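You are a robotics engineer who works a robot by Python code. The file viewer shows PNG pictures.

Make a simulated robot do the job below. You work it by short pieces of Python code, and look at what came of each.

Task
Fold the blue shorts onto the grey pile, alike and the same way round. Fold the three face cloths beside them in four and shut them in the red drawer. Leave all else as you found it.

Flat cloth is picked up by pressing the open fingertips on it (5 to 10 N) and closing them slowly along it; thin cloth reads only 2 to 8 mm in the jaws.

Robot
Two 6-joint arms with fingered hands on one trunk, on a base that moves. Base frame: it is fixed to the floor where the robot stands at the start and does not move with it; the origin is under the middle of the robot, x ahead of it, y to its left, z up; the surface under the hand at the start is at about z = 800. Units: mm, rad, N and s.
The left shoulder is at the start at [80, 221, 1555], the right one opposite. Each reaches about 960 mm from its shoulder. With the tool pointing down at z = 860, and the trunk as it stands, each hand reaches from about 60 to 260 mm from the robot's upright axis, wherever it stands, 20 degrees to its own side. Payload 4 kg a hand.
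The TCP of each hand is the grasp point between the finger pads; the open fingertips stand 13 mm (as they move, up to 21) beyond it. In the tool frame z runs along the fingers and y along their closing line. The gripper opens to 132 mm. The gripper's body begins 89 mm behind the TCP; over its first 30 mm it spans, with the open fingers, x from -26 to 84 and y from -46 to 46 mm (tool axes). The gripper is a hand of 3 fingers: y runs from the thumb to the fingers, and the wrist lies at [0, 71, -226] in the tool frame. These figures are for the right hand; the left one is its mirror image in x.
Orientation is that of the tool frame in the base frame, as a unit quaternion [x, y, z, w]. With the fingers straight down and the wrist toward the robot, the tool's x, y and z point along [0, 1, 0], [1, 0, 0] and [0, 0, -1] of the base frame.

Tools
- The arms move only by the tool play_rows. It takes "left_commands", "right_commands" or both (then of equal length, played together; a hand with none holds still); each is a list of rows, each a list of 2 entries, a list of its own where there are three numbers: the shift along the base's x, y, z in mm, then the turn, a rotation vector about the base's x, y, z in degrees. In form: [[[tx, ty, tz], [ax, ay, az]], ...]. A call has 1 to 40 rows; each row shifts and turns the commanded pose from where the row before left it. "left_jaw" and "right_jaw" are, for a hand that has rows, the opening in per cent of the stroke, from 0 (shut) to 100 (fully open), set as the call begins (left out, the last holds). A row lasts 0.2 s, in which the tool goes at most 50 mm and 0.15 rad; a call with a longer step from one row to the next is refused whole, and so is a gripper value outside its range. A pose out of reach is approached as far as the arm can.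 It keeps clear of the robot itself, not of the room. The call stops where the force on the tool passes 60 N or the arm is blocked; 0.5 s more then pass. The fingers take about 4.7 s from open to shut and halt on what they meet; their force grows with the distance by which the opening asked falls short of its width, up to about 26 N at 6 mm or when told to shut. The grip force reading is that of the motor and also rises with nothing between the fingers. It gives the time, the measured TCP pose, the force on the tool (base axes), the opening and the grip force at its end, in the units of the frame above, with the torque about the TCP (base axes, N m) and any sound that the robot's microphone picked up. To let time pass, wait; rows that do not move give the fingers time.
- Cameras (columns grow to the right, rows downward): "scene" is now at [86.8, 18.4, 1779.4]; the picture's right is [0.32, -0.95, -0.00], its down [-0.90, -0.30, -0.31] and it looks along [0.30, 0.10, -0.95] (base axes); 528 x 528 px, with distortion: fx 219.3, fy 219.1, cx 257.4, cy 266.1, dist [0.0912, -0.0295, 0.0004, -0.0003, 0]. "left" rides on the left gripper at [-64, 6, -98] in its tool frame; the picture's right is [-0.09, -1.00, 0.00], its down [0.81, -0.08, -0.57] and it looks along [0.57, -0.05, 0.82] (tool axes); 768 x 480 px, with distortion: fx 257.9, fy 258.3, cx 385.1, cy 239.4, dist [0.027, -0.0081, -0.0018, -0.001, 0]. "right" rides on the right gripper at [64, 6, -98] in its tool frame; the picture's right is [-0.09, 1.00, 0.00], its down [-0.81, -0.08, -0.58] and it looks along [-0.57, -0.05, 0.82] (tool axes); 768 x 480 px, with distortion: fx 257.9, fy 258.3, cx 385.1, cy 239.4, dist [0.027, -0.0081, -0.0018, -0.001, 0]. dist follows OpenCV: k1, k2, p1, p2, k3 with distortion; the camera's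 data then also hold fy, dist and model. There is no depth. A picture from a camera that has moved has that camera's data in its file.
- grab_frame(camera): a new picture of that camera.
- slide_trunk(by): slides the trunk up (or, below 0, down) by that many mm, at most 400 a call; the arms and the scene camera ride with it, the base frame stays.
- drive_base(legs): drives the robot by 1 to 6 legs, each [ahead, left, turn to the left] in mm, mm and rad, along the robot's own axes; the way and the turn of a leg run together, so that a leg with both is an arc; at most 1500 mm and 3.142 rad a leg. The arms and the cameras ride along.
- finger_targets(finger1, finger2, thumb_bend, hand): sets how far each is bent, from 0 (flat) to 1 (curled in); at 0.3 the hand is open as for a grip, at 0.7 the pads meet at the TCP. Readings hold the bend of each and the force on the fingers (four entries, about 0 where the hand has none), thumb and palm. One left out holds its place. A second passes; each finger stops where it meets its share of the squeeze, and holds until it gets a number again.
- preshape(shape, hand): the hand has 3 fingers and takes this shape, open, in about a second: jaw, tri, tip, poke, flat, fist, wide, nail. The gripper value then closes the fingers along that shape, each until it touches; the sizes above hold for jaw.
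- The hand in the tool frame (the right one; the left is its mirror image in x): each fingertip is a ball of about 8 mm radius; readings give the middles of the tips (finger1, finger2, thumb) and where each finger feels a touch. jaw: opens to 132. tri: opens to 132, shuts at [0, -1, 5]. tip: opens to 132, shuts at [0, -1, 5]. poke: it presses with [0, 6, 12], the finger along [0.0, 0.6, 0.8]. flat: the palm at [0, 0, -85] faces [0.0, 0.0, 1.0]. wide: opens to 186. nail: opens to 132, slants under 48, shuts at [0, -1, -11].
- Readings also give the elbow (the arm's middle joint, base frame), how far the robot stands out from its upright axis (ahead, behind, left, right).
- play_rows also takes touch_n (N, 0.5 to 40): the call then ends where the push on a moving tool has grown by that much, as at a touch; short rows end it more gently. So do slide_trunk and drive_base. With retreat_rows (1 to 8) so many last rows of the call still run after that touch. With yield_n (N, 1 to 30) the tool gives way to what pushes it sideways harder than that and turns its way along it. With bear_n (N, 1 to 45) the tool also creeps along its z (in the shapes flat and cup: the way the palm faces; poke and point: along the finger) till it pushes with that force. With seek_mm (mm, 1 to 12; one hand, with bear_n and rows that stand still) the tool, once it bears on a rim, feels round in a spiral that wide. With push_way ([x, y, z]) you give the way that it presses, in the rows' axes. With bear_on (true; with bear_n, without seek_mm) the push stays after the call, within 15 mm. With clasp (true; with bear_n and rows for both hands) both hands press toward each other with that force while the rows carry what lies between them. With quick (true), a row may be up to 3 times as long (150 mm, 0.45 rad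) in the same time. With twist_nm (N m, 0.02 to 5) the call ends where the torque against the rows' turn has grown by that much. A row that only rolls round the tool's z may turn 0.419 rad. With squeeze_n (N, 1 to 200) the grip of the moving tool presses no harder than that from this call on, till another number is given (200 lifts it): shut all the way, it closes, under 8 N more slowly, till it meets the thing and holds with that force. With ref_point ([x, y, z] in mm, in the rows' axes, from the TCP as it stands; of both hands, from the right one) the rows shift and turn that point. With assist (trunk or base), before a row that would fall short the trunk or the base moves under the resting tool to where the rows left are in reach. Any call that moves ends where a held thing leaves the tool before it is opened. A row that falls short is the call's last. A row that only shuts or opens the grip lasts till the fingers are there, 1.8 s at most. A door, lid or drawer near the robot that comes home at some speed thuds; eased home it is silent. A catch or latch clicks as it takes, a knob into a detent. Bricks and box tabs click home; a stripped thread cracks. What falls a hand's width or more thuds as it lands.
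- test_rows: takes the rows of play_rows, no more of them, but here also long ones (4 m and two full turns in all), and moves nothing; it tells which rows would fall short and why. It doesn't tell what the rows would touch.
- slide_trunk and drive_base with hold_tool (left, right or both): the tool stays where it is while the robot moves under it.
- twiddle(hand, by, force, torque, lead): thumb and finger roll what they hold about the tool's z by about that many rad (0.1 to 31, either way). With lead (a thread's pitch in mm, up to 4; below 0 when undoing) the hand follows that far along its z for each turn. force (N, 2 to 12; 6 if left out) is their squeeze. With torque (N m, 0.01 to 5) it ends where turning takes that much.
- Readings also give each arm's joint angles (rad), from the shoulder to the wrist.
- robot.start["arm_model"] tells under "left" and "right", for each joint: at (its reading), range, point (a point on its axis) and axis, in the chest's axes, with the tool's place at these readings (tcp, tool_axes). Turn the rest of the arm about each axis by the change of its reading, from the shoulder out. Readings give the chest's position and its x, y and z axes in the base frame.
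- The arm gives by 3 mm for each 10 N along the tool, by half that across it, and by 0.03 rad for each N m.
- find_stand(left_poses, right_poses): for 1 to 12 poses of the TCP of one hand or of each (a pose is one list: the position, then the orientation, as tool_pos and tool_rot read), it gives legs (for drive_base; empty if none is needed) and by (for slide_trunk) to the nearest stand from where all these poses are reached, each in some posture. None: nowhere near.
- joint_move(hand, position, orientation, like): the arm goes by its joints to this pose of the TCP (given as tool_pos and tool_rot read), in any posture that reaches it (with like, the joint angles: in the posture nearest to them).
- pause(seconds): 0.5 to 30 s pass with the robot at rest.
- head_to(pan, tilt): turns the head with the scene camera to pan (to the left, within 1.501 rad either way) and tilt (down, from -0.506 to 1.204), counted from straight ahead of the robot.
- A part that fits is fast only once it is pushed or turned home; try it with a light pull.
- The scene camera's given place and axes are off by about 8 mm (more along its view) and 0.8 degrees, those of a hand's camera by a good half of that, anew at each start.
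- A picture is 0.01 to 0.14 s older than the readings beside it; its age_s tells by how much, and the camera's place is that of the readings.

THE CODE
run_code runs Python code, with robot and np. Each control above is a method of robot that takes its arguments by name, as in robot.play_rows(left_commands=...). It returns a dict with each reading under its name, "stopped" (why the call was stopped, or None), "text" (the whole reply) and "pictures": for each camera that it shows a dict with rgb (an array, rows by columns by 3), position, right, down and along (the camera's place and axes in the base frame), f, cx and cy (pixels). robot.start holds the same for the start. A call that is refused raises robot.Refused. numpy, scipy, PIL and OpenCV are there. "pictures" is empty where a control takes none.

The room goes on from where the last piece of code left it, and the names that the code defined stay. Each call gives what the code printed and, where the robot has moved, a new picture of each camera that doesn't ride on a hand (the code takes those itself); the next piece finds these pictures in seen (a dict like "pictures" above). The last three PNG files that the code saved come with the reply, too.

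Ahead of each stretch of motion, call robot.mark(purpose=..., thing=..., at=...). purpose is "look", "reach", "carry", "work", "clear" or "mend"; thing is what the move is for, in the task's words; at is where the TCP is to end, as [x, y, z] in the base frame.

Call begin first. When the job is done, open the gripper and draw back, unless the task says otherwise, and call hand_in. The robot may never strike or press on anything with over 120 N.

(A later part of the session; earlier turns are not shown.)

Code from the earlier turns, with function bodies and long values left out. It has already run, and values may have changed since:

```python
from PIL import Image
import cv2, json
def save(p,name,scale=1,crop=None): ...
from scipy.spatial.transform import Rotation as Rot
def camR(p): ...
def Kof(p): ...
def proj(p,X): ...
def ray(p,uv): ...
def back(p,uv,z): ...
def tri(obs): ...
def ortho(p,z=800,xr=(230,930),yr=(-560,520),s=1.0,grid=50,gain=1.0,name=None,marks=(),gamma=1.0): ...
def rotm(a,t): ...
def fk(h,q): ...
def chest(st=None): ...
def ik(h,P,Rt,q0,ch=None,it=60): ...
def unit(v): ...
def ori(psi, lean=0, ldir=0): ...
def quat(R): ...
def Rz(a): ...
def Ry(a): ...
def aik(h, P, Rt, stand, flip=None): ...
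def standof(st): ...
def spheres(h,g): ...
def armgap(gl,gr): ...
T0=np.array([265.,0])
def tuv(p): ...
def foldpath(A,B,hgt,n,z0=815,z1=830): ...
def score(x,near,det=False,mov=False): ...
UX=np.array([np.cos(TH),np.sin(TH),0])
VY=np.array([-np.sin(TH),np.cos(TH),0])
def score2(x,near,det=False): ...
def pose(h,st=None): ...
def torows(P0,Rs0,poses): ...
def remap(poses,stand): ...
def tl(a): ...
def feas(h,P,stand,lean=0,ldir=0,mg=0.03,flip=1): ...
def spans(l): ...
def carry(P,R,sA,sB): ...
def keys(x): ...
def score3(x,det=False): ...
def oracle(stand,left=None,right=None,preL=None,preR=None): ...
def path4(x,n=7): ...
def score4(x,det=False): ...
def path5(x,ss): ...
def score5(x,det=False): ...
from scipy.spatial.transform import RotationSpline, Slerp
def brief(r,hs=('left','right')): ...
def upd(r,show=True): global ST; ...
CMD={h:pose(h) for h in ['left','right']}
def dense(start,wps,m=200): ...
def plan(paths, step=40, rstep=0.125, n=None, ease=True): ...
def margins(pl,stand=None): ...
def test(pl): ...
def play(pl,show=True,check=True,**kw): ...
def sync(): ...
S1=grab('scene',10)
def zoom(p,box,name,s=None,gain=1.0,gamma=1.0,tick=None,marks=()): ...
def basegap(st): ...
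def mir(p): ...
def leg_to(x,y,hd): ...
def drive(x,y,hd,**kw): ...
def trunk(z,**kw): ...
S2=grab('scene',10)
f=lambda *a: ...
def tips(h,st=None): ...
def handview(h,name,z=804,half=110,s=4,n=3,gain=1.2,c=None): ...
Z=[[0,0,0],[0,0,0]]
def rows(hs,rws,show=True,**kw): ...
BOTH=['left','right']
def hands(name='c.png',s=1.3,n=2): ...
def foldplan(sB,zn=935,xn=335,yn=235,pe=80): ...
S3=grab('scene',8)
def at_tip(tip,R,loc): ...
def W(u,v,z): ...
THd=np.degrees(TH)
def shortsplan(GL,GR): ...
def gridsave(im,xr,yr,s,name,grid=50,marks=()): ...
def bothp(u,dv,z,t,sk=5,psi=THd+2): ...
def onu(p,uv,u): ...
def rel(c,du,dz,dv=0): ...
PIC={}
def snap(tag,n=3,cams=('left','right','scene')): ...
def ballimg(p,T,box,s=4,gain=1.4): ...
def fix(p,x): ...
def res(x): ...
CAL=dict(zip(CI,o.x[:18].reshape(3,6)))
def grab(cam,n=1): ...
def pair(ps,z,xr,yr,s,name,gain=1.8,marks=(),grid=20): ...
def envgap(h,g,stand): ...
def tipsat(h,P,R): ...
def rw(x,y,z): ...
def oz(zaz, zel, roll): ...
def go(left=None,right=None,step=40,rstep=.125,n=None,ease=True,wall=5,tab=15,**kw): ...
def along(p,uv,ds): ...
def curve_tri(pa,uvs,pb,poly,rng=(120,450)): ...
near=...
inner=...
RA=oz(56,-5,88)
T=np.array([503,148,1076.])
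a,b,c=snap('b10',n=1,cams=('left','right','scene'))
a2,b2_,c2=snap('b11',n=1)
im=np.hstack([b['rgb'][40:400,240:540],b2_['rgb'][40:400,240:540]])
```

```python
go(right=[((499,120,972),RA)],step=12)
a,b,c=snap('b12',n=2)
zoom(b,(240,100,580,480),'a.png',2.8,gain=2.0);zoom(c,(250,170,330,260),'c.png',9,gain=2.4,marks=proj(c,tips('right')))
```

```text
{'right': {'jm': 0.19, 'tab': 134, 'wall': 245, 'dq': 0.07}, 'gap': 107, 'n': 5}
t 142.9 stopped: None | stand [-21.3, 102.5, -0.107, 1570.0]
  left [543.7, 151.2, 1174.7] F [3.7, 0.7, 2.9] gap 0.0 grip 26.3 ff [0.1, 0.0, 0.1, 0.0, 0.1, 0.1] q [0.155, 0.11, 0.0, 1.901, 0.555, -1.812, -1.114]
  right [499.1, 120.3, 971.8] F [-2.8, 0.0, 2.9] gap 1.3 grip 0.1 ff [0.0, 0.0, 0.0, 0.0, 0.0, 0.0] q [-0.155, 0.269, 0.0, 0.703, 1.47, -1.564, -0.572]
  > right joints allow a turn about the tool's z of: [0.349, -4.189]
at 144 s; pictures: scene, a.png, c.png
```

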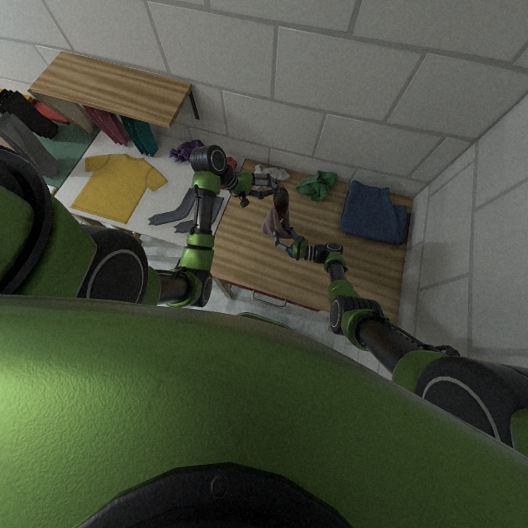

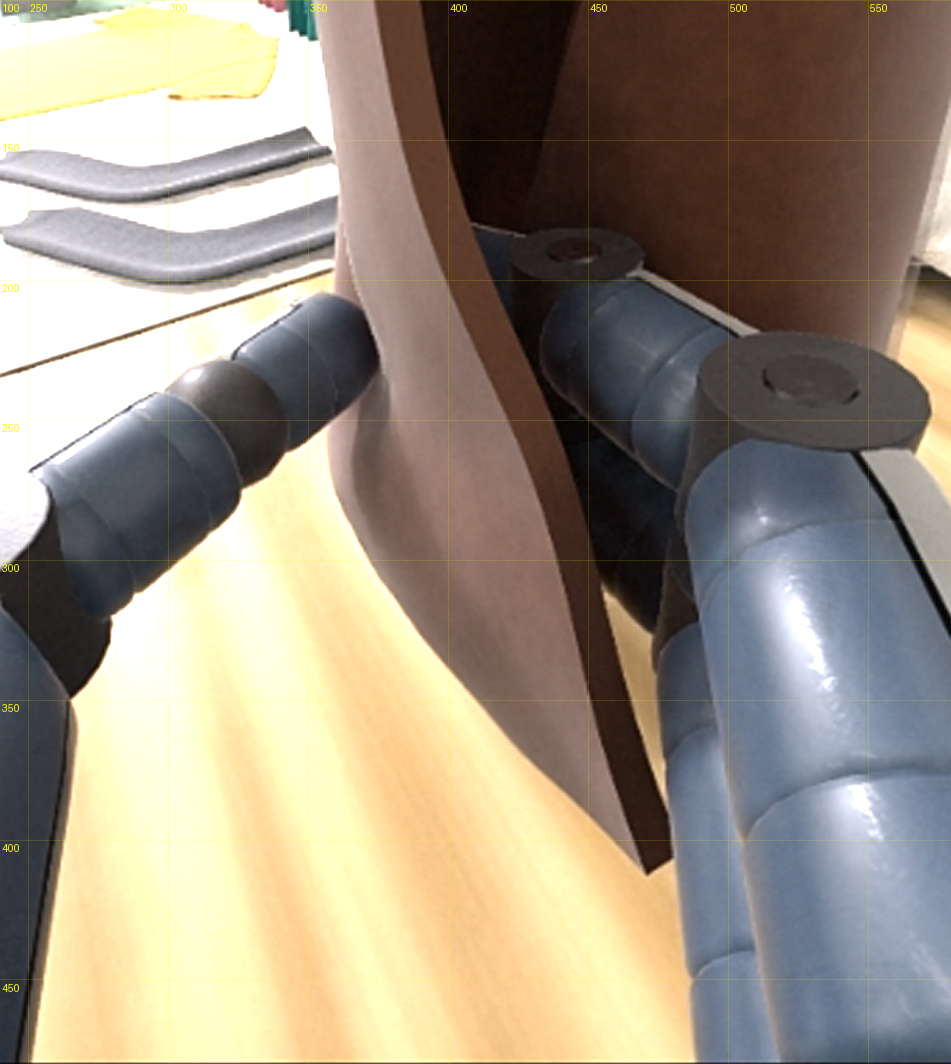

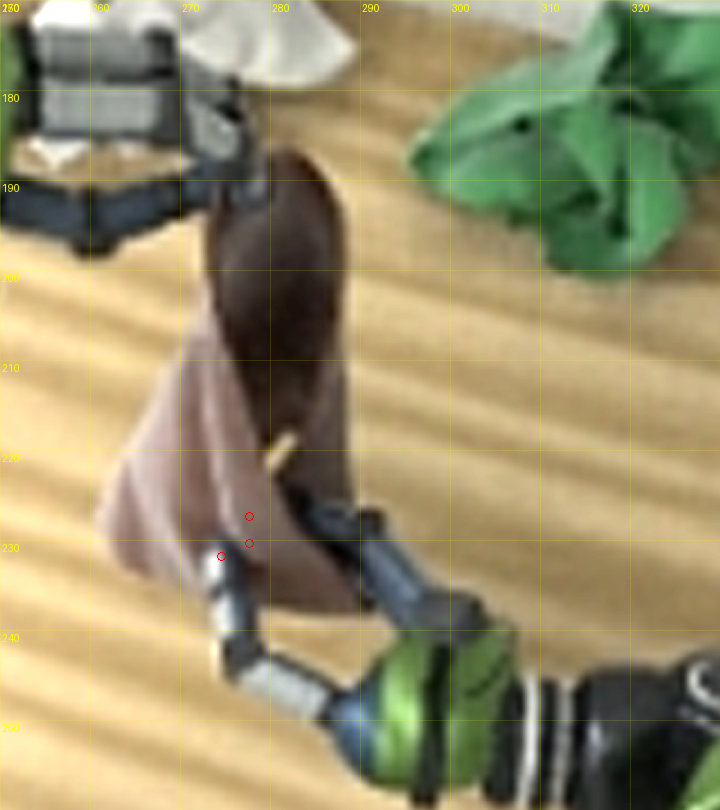

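```python
def intool(h,X): P,R=pose(h);return (np.asarray(X)-P)@R
X,e=tri([(b,(476,410)),(c,(290.5,238))]);print(X.round(),e,intool('right',X).round())
print(intool('right',along(b,(476,410),[80,90,100,110,120,130])).round())
ed=curve_tri(b,[(382,100),(392,150),(408,200),(430,250),(446,300),(460,360)],c,[(274.5,205),(276,212),(279.5,222),(283,229),(290.5,238)],(40,200))
print(np.c_[intool('right',ed[:,:3]),ed[:,3]].round())
be=curve_tri(b,[(450,388),(420,360),(390,325),(365,290)],c,[(290.5,238),(282,238),(277,237),(268,234)],(60,220))
print(np.c_[intool('right',be[:,:3]),be[:,3]].round())
```

```text
[494.  57. 937.] [array([ 0.4, -6.8]), array([0.2, 0.4])] [-40.  30. -52.]
[[-14.  24. -64.]
 [-23.  26. -61.]
 [-33.  28. -57.]
 [-42.  30. -54.]
 [-51.  32. -50.]
 [-60.  34. -47.]]
[[ 50.   6. -20.   0.]
 [ 39.   8. -23.   0.]
 [ 26.  11. -27.   0.]
 [  8.  18. -28.   0.]
 [ -8.  22. -34.   0.]
 [-21.  25. -48.   0.]]
[[-11.  18. -61.   0.]
 [ -4.  11. -57.   0.]
 [-31.   2. -26.   0.]
 [-32. -10.  -4.   0.]]
at 144 s; pictures: none, as the robot has not moved
```

```python
go(right=[((505,103,963),RA)],step=7,show=False)
a,b,c=snap('b13',n=2)
zoom(b,(240,100,580,480),'a.png',2.5,gain=2.0);zoom(c,(250,190,320,260),'c.png',9,gain=2.4,marks=proj(c,tips('right')))
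```

```text
{'right': {'jm': 0.08, 'tab': 125, 'wall': 245, 'dq': 0.04}, 'gap': 138, 'n': 5}
at 146 s; pictures: scene, a.png, c.png
```

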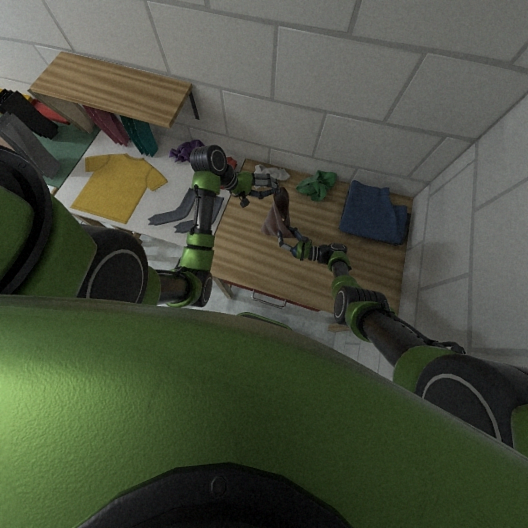

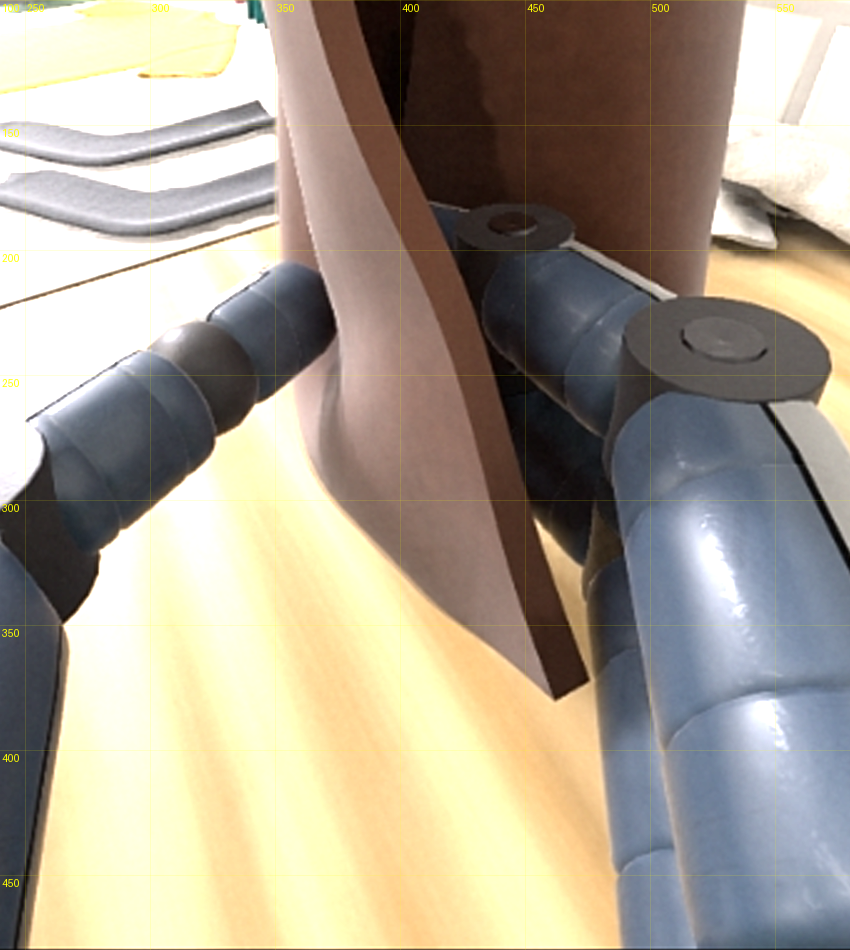

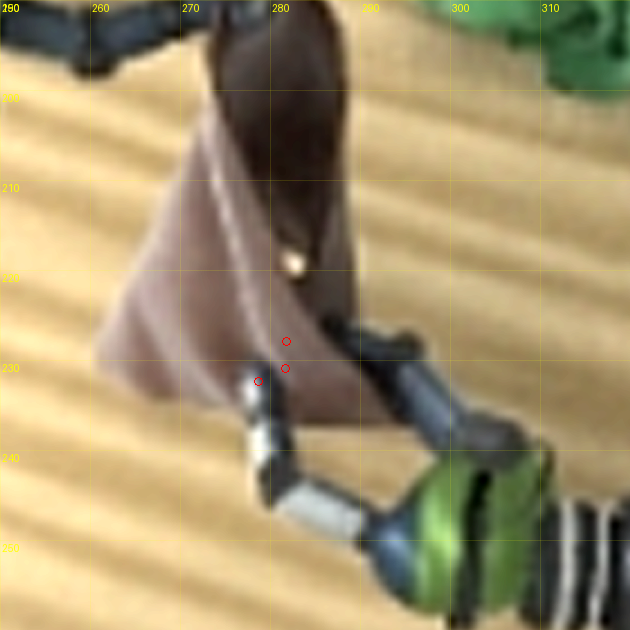

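```python
rows(['right'],[Z]*3,right_jaw=0)
def swing(L1_,R1_,n=4):
    (pl,Rl),(pr,Rr)=CMD['left'],CMD['right'];m0,m1=(pl+pr)/2,(L1_[0]+R1_[0])/2;d0,d1=pl-pr,L1_[0]-R1_[0]
    ax=np.cross(d0,d1);an=np.arccos(unit(d0)@unit(d1));L=[];R=[]
    sl=Slerp([0,1],Rot.from_matrix([Rl,L1_[1]]));sr=Slerp([0,1],Rot.from_matrix([Rr,R1_[1]]))
    for s in np.linspace(0,1,n+1)[1:]:
        d=rotm(ax,an*s)@unit(d0)*(np.linalg.norm(d0)*(1-s)+np.linalg.norm(d1)*s);m=m0+(m1-m0)*s
        L.append((m+d/2,sl(s).as_matrix()));R.append((m-d/2,sr(s).as_matrix()))
    return L,R
robot.mark(purpose='work',thing='brown face cloth, spread it',at=W(170,225,1135).tolist())
L,R=swing((W(170,225,1135),ori(THd,62,THd)),(W(170,3,1110),ori(THd,62,THd)))
go(left=L,right=R,step=22,rstep=.09)
a,b,c=snap('b14',n=1)
zoom(c,(215,170,345,300),'a.png',7,gain=2.2);save(np.vstack([np.clip(a['rgb']*1.5,0,255).astype(np.uint8),np.clip(b['rgb']*1.3,0,255).astype(np.uint8)]),'b.png',1.3)
```

```text
t 146.8 stopped: None | stand [-21.3, 102.4, -0.107, 1570.0]
  left [543.7, 151.1, 1174.6] F [3.8, 0.6, 2.4] gap 0.0 grip 25.9 ff [0.1, 0.0, 0.0, 0.0, 0.1, 0.1] q [0.155, 0.11, 0.0, 1.901, 0.555, -1.812, -1.114]
  right [504.9, 103.2, 962.8] F [-2.7, 0.3, 3.0] gap 2.2 grip 25.5 ff [0.0, 0.0, 0.0, 0.0, 0.0, 0.0] q [-0.112, 0.333, 0.0, 0.569, 1.442, -1.59, -0.646]
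  > right joints allow a turn about the tool's z of: [0.175, -2.443]
{'left': {'jm': 0.21, 'tab': 345, 'wall': 405, 'dq': 0.1}, 'right': {'jm': 0.19, 'tab': 130, 'wall': 210, 'dq': 0.2}, 'gap': 41, 'n': 20}
t 151.5 stopped: None | stand [-23.6, 102.4, -0.107, 1570.0]
  left [454.0, 208.4, 1135.3] F [0.8, -3.8, 2.7] gap 0.0 grip 26.4 ff [0.0, 0.0, 0.0, 0.0, 0.0, 0.1] q [-0.297, -0.374, 0.0, 2.34, -0.113, -1.599, 0.278]
  right [434.4, -13.0, 1110.3] F [-1.4, 0.9, 2.3] gap 1.3 grip 26.1 ff [0.0, 0.1, 0.0, 0.1, 0.0, 0.1] q [-0.6, -0.278, 0.0, 2.192, -0.209, -1.588, 0.552]
  > left joints allow a turn about the tool's z of: [3.316, -2.443]
  > right joints allow a turn about the tool's z of: [2.094, -3.84]
at 153 s; pictures: scene, a.png, b.png
```

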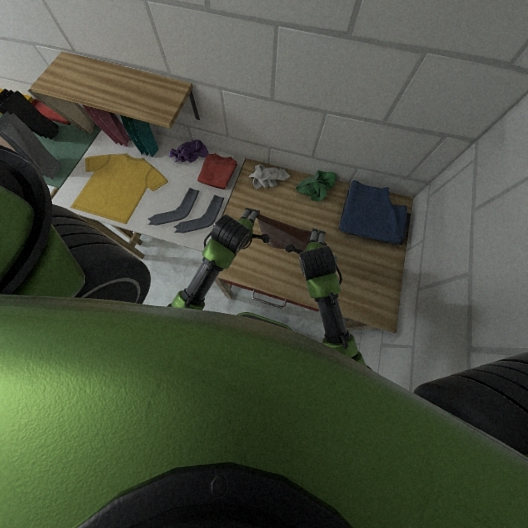

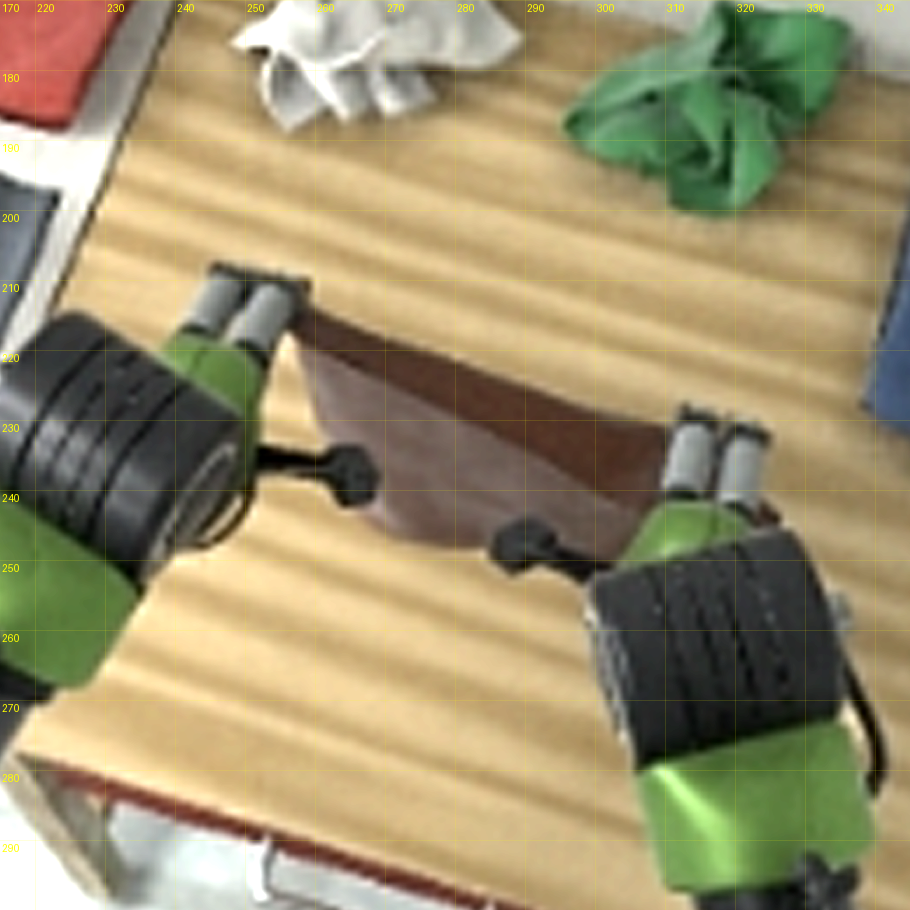

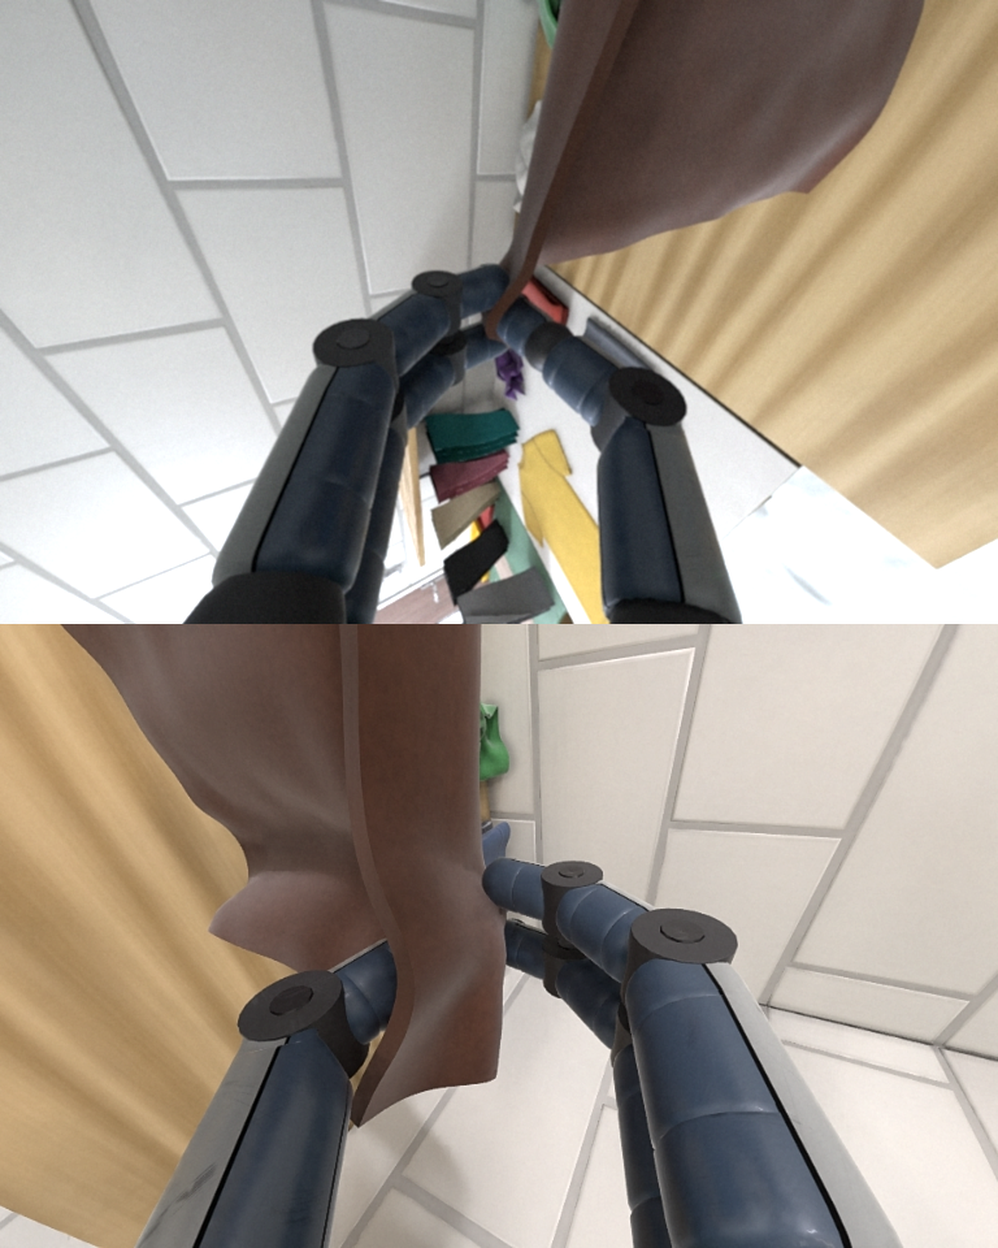

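```python
def uvz(X): X=np.asarray(X);return np.concatenate([tuv(X),X[...,2:]],-1).round()
for nm,p,uv,P in [('BL',a,np.array([808,192])/1.3,pose('left')[0]),('BR',b,np.array([210,932-624])/1.3,pose('right')[0])]:
    X=along(p,uv,np.arange(280,380,15));print(nm);print(np.c_[uvz(X),proj(c,X).round(),np.linalg.norm(X-P,axis=1).round()])
print(intool('right',along(b,np.array([358,1125-624])/1.3,[90,105,120,135])).round())
print(uvz(pose('left')[0]),uvz(pose('right')[0]))
```

```text
BL
[[176. 193. 926. 262. 242. 212.]
 [181. 195. 912. 262. 242. 226.]
 [186. 197. 898. 262. 242. 240.]
 [191. 200. 884. 261. 242. 254.]
 [196. 202. 870. 261. 242. 268.]
 [201. 204. 856. 261. 243. 282.]
 [205. 206. 842. 261. 243. 297.]]
BR
[[157. -42. 910. 313. 262. 206.]
 [160. -47. 896. 314. 263. 220.]
 [164. -53. 883. 315. 263. 235.]
 [167. -59. 869. 315. 264. 249.]
 [171. -64. 856. 316. 265. 263.]
 [174. -70. 842. 317. 265. 278.]
 [178. -75. 829. 317. 266. 292.]]
[[-14. -30. -57.]
 [-26. -36. -51.]
 [-38. -42. -44.]
 [-50. -48. -38.]]
[ 168.  226. 1135.] [ 170.    3. 1110.]
at 153 s; pictures: none, as the robot has not moved
```

```python
robot.mark(purpose='work',thing='fold brown face cloth in half',at=W(237,226,832).tolist())
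Rt=lambda t:ori(THd,t,THd)
P=[(172,1078,55),(232,1030,50),(298,984,50),(362,940,50)]
go(left=[(W(u,225,z),Rt(t)) for u,z,t in P],right=[(W(u,5,z-41),Rt(t)) for u,z,t in P],step=18)
a,b,c=snap('b15',n=2)
def tortho(p,z,ur,vr,s,gain=1.5):
    us=ur[1]-np.arange(int((ur[1]-ur[0])*s))/s;vs=vr[1]-np.arange(int((vr[1]-vr[0])*s))/s
    U,V=np.meshgrid(us,vs,indexing='ij');X=np.r_[T0,0]+U[...,None]*UX+V[...,None]*VY;X[...,2]=z
    uv=np.nan_to_num(proj(p,X),nan=-10).astype(np.float32)
    return np.clip(cv2.remap(p['rgb'],uv[...,0],uv[...,1],cv2.INTER_CUBIC)*gain,0,255).astype(np.uint8)
def tview(ps,z,ur,vr,s,name,gains=None,grid=20,marks=(),vert=False):
    ims=[]
    for i,p in enumerate(ps):
        gridsave(tortho(p,z,ur,vr,s,(gains or [1.6]*9)[i]),ur,vr,s,'tmp.bmp',grid,marks);ims.append(np.array(Image.open('tmp.bmp')))
    Image.fromarray(np.vstack(ims) if vert else np.hstack(ims)).save(name)
tview([a,b,c],804,(160,400),(-100,320),1.6,'a.png',[1.6,1.4,2.0],vert=True)
```

```text
{'left': {'jm': 0.25, 'tab': 172, 'wall': 308, 'dq': 0.08}, 'right': {'jm': 0.4, 'tab': 131, 'wall': 211, 'dq': 0.1}, 'gap': 41, 'n': 20}
t 157.7 stopped: None | stand [-21.1, 102.3, -0.107, 1570.0]
  left [645.1, 190.1, 939.5] F [0.2, -3.1, 2.0] gap 0.0 grip 25.8 ff [0.0, 0.0, 0.0, 0.0, 0.1, 0.1] q [-0.145, 0.211, 0.0, 1.262, -0.028, -1.3, 0.154]
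  right [625.7, -29.0, 898.5] F [-1.3, 0.8, 2.3] gap 1.3 grip 25.9 ff [0.1, 0.0, 0.0, 0.0, 0.0, 0.1] q [-0.333, 0.328, 0.0, 0.969, -0.061, -1.122, 0.347]
  > left joints allow a turn about the tool's z of: [3.142, -2.793]
  > right joints allow a turn about the tool's z of: [2.443, -3.316]
at 158 s; pictures: scene, a.png
```

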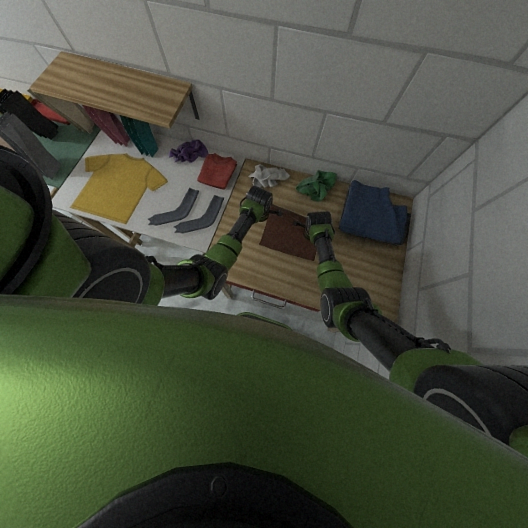

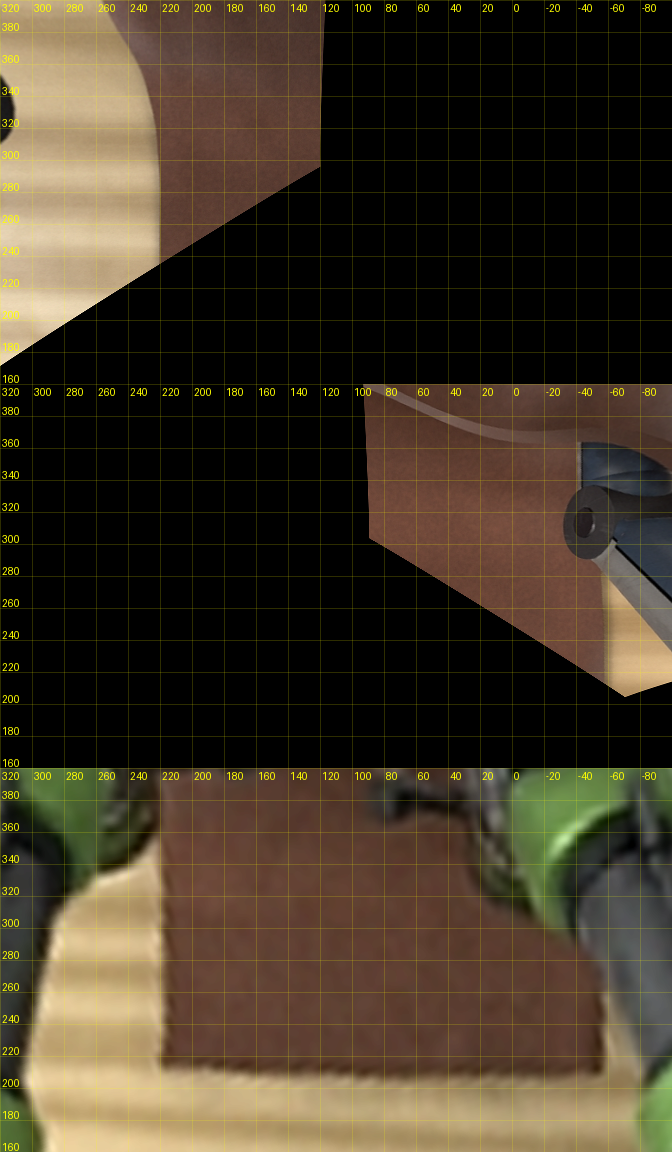

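```python
zoom(a,(280,60,560,320),'a.png',3.5,gain=2.2);zoom(b,(160,60,480,440),'b.png',2.6,gain=1.8)
def onplane(h,p,uv,y=0):
    X=intool(h,along(p,uv,[0,100]));t=(y-X[0,1])/(X[1,1]-X[0,1]);return (X[0]+t*(X[1]-X[0])).round()
tview([c],880,(200,440),(-100,320),2.5,'c.png',[2.2],marks=[tuv(x) for h in BOTH for x in tips(h)])
```

```text
at 158 s; pictures: a.png, b.png, c.png
```

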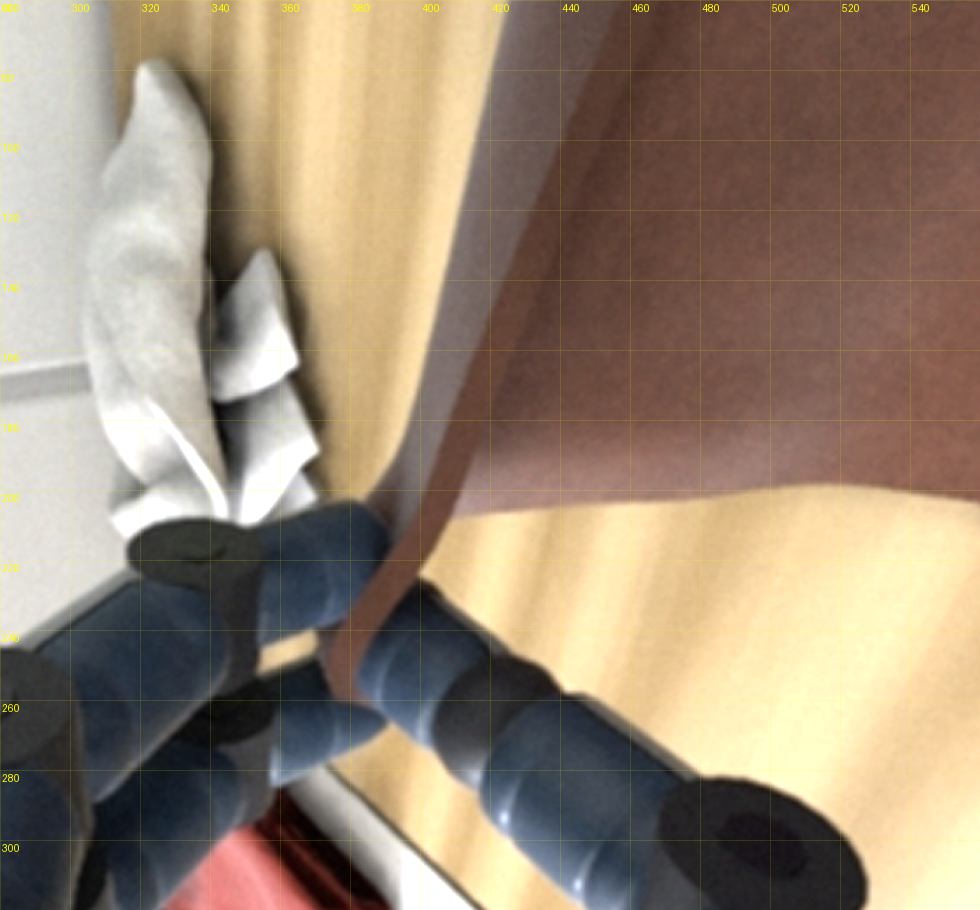

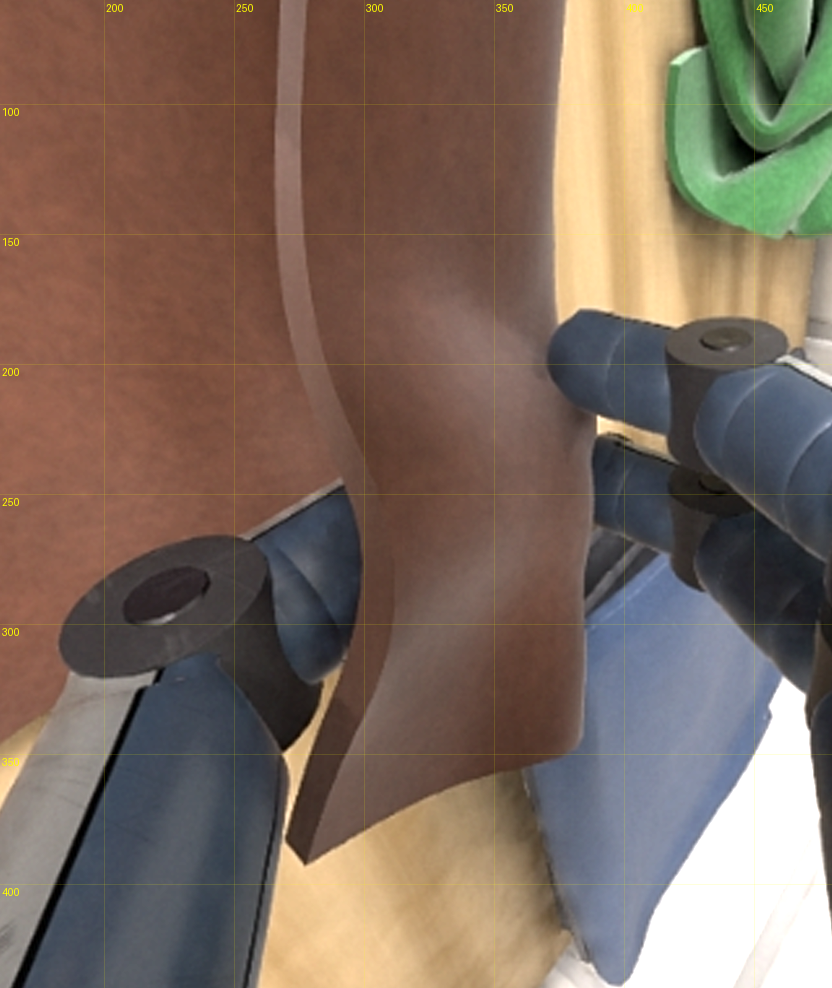

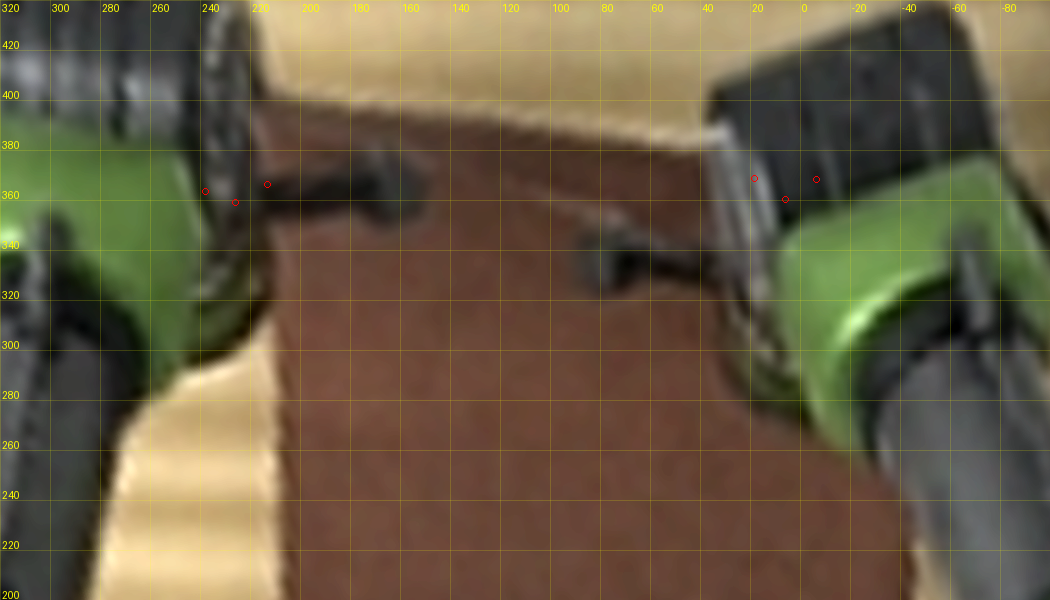

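```python
go(left=[(W(340,221,928),Rt(51)),(W(297,217,903),Rt(53)),(W(252,213,868),Rt(55)),(W(221,211,836),Rt(55))],
   right=[(W(345,1,892),Rt(51)),(W(316,-3,878),Rt(53)),(W(281,-7,857),Rt(55)),(W(256,-10,837),Rt(55))],step=16)
a,b,c=snap('b16',n=2)
tview([a,b,c],808,(160,400),(-100,320),1.6,'a.png',[1.6,1.4,2.0],vert=True)
save(np.vstack([np.clip(a['rgb']*1.5,0,255).astype(np.uint8),np.clip(b['rgb']*1.3,0,255).astype(np.uint8)]),'b.png',1.3)
```

```text
{'left': {'jm': 0.72, 'tab': 59, 'wall': 314, 'dq': 0.04}, 'right': {'jm': 0.5, 'tab': 60, 'wall': 245, 'dq': 0.03}, 'gap': 40, 'n': 14}
t 161.0 stopped: None | stand [-22.4, 102.3, -0.107, 1570.0]
  left [503.8, 189.8, 836.4] F [0.8, -3.9, 3.2] gap 0.0 grip 25.9 ff [0.1, 0.0, 0.1, 0.0, 0.0, 0.1] q [-0.271, -0.094, 0.0, 1.264, -0.093, -0.92, 0.326]
  right [518.6, -34.0, 836.9] F [-1.3, 1.4, 2.0] gap 1.3 grip 26.4 ff [0.1, 0.0, 0.1, 0.0, 0.1, 0.0] q [-0.401, 0.058, 0.0, 1.096, -0.126, -0.911, 0.459]
  > left joints allow a turn about the tool's z of: [3.316, -2.443]
  > right joints allow a turn about the tool's z of: [2.269, -2.443]
at 161 s; pictures: scene, a.png, b.png
```

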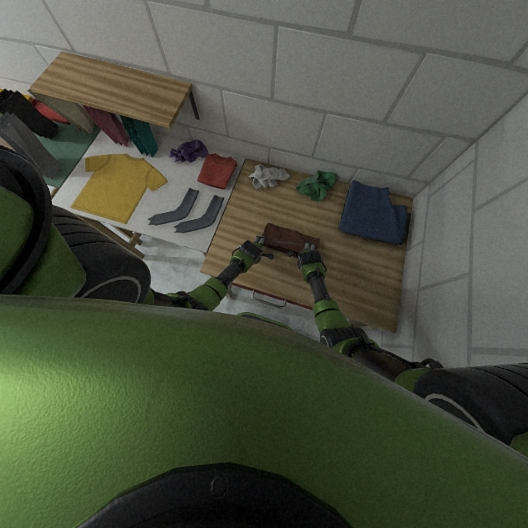

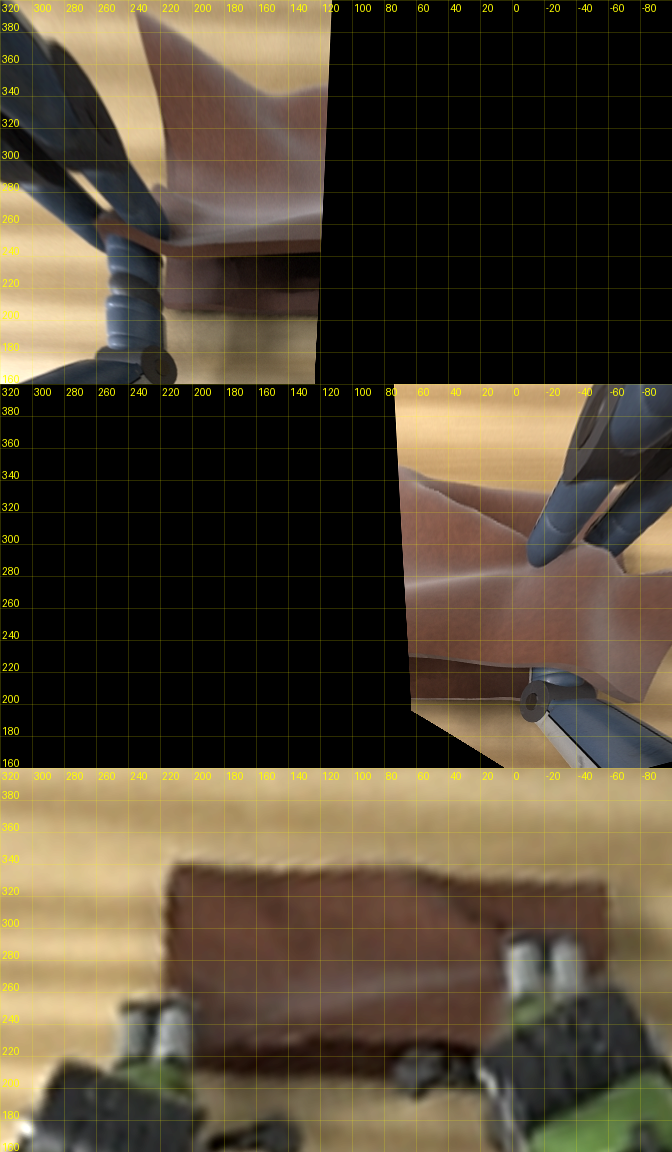

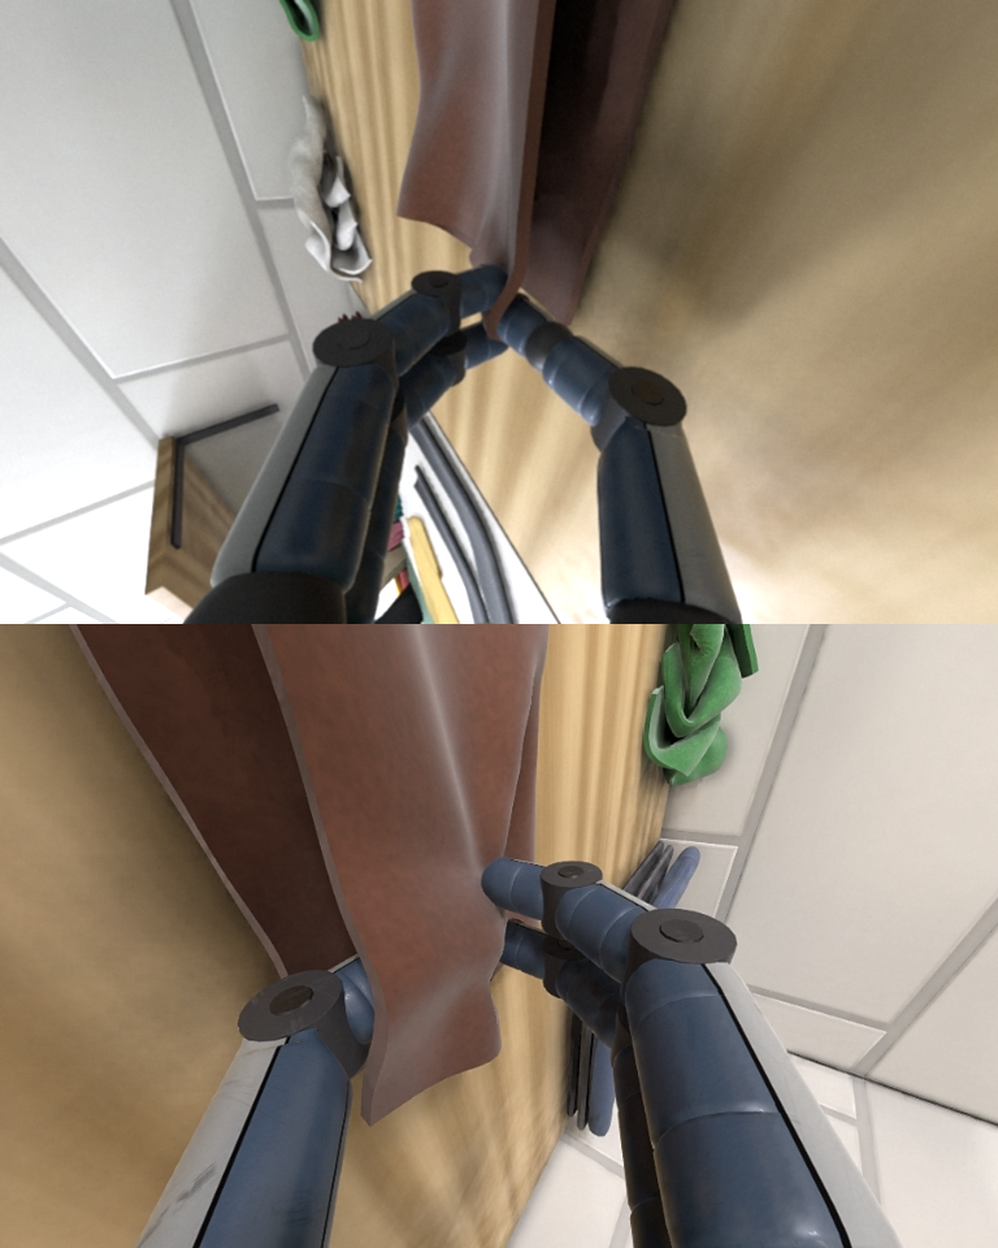

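```python
robot.mark(purpose='clear',thing='brown face cloth',at=W(150,211,880).tolist())
cl,cr=CMD['left'],CMD['right']
pl={'left':[rel(cl,*a) for a in [(-1,0),(-2,1),(-4,3),(-8,5),(-15,7),(-26,9),(-40,12),(-55,18),(-66,30),(-72,45)]],
    'right':[rel(cr,*a) for a in [(-3,0),(-6,1),(-9,3),(-14,5),(-24,7),(-38,9),(-56,11),(-76,16),(-94,28),(-104,44)]]}
play(pl,left_jaw=24,right_jaw=24)
a,b,c=snap('b17',n=2)
tview([c],808,(160,400),(-100,280),2.6,'a.png',[2.2])
save(np.vstack([np.clip(a['rgb']*1.5,0,255).astype(np.uint8),np.clip(b['rgb']*1.3,0,255).astype(np.uint8)]),'b.png',1.3)
```

```text
t 164.4 stopped: None | stand [-23.6, 102.3, -0.107, 1570.0]
  left [432.5, 196.4, 881.0] F [0.1, -2.2, 2.5] gap 32.2 grip 0.0 ff [0.1, 0.0, 0.0, 0.0, 0.1, 0.0] q [-0.354, -0.321, 0.0, 1.604, -0.11, -1.042, 0.408]
  right [414.8, -24.4, 880.7] F [-1.3, -0.5, 1.8] gap 32.2 grip 0.0 ff [0.0, 0.1, 0.0, 0.0, 0.1, 0.0] q [-0.553, -0.246, 0.0, 1.543, -0.154, -1.073, 0.602]
  > left joints allow a turn about the tool's z of: [3.491, -2.443]
  > right joints allow a turn about the tool's z of: [1.745, -3.665]
at 164 s; pictures: scene, a.png, b.png
```

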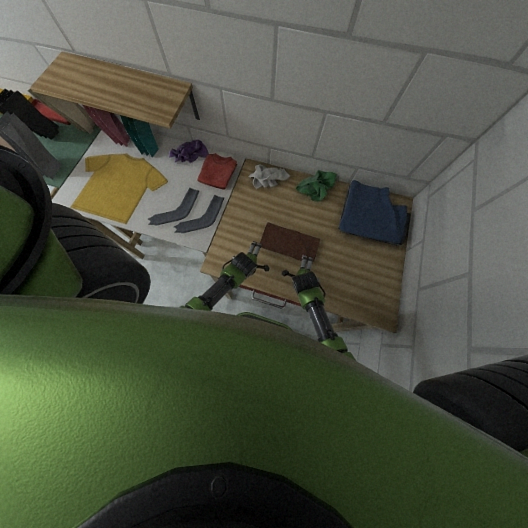

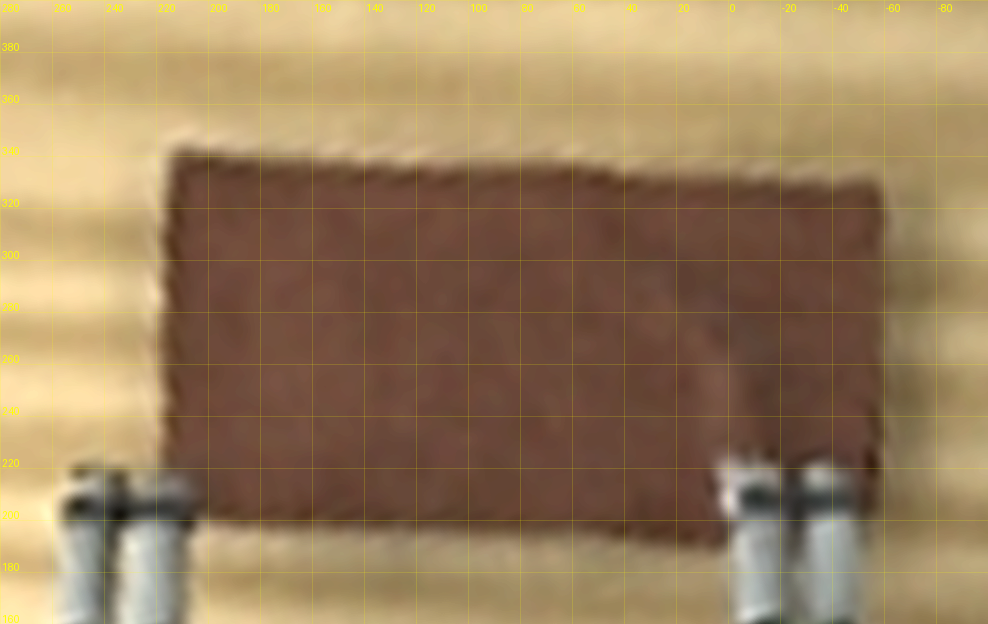

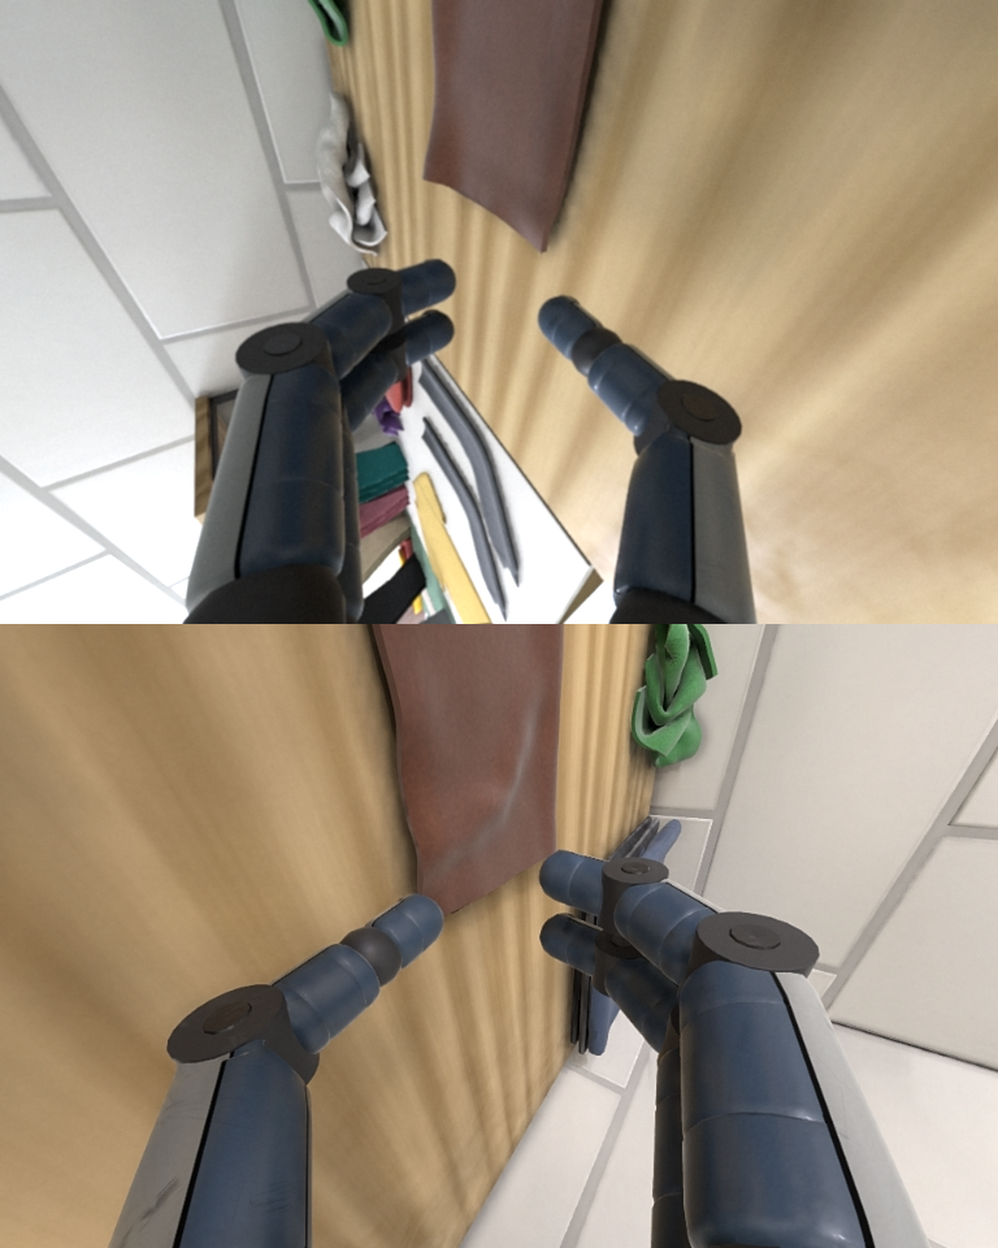

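```python
S3c=fix(S3,CAL['scene']);S2c=fix(S2,CAL['scene']);S1c=fix(S1,CAL['scene'])
zoom(c,(215,270,345,325),'a.png',9,gain=1.8);zoom(S3c,(205,255,285,325),'b.png',12,gain=1.8);zoom(S1c,(205,265,335,325),'c.png',9,gain=1.8)
for p in (c,S3c,S1c): print(p['position'].round())
```

```text
[  60.  110. 1797.]
[ 141.  -24. 1672.]
[  86.   17. 1782.]
at 164 s; pictures: a.png, b.png, c.png
```

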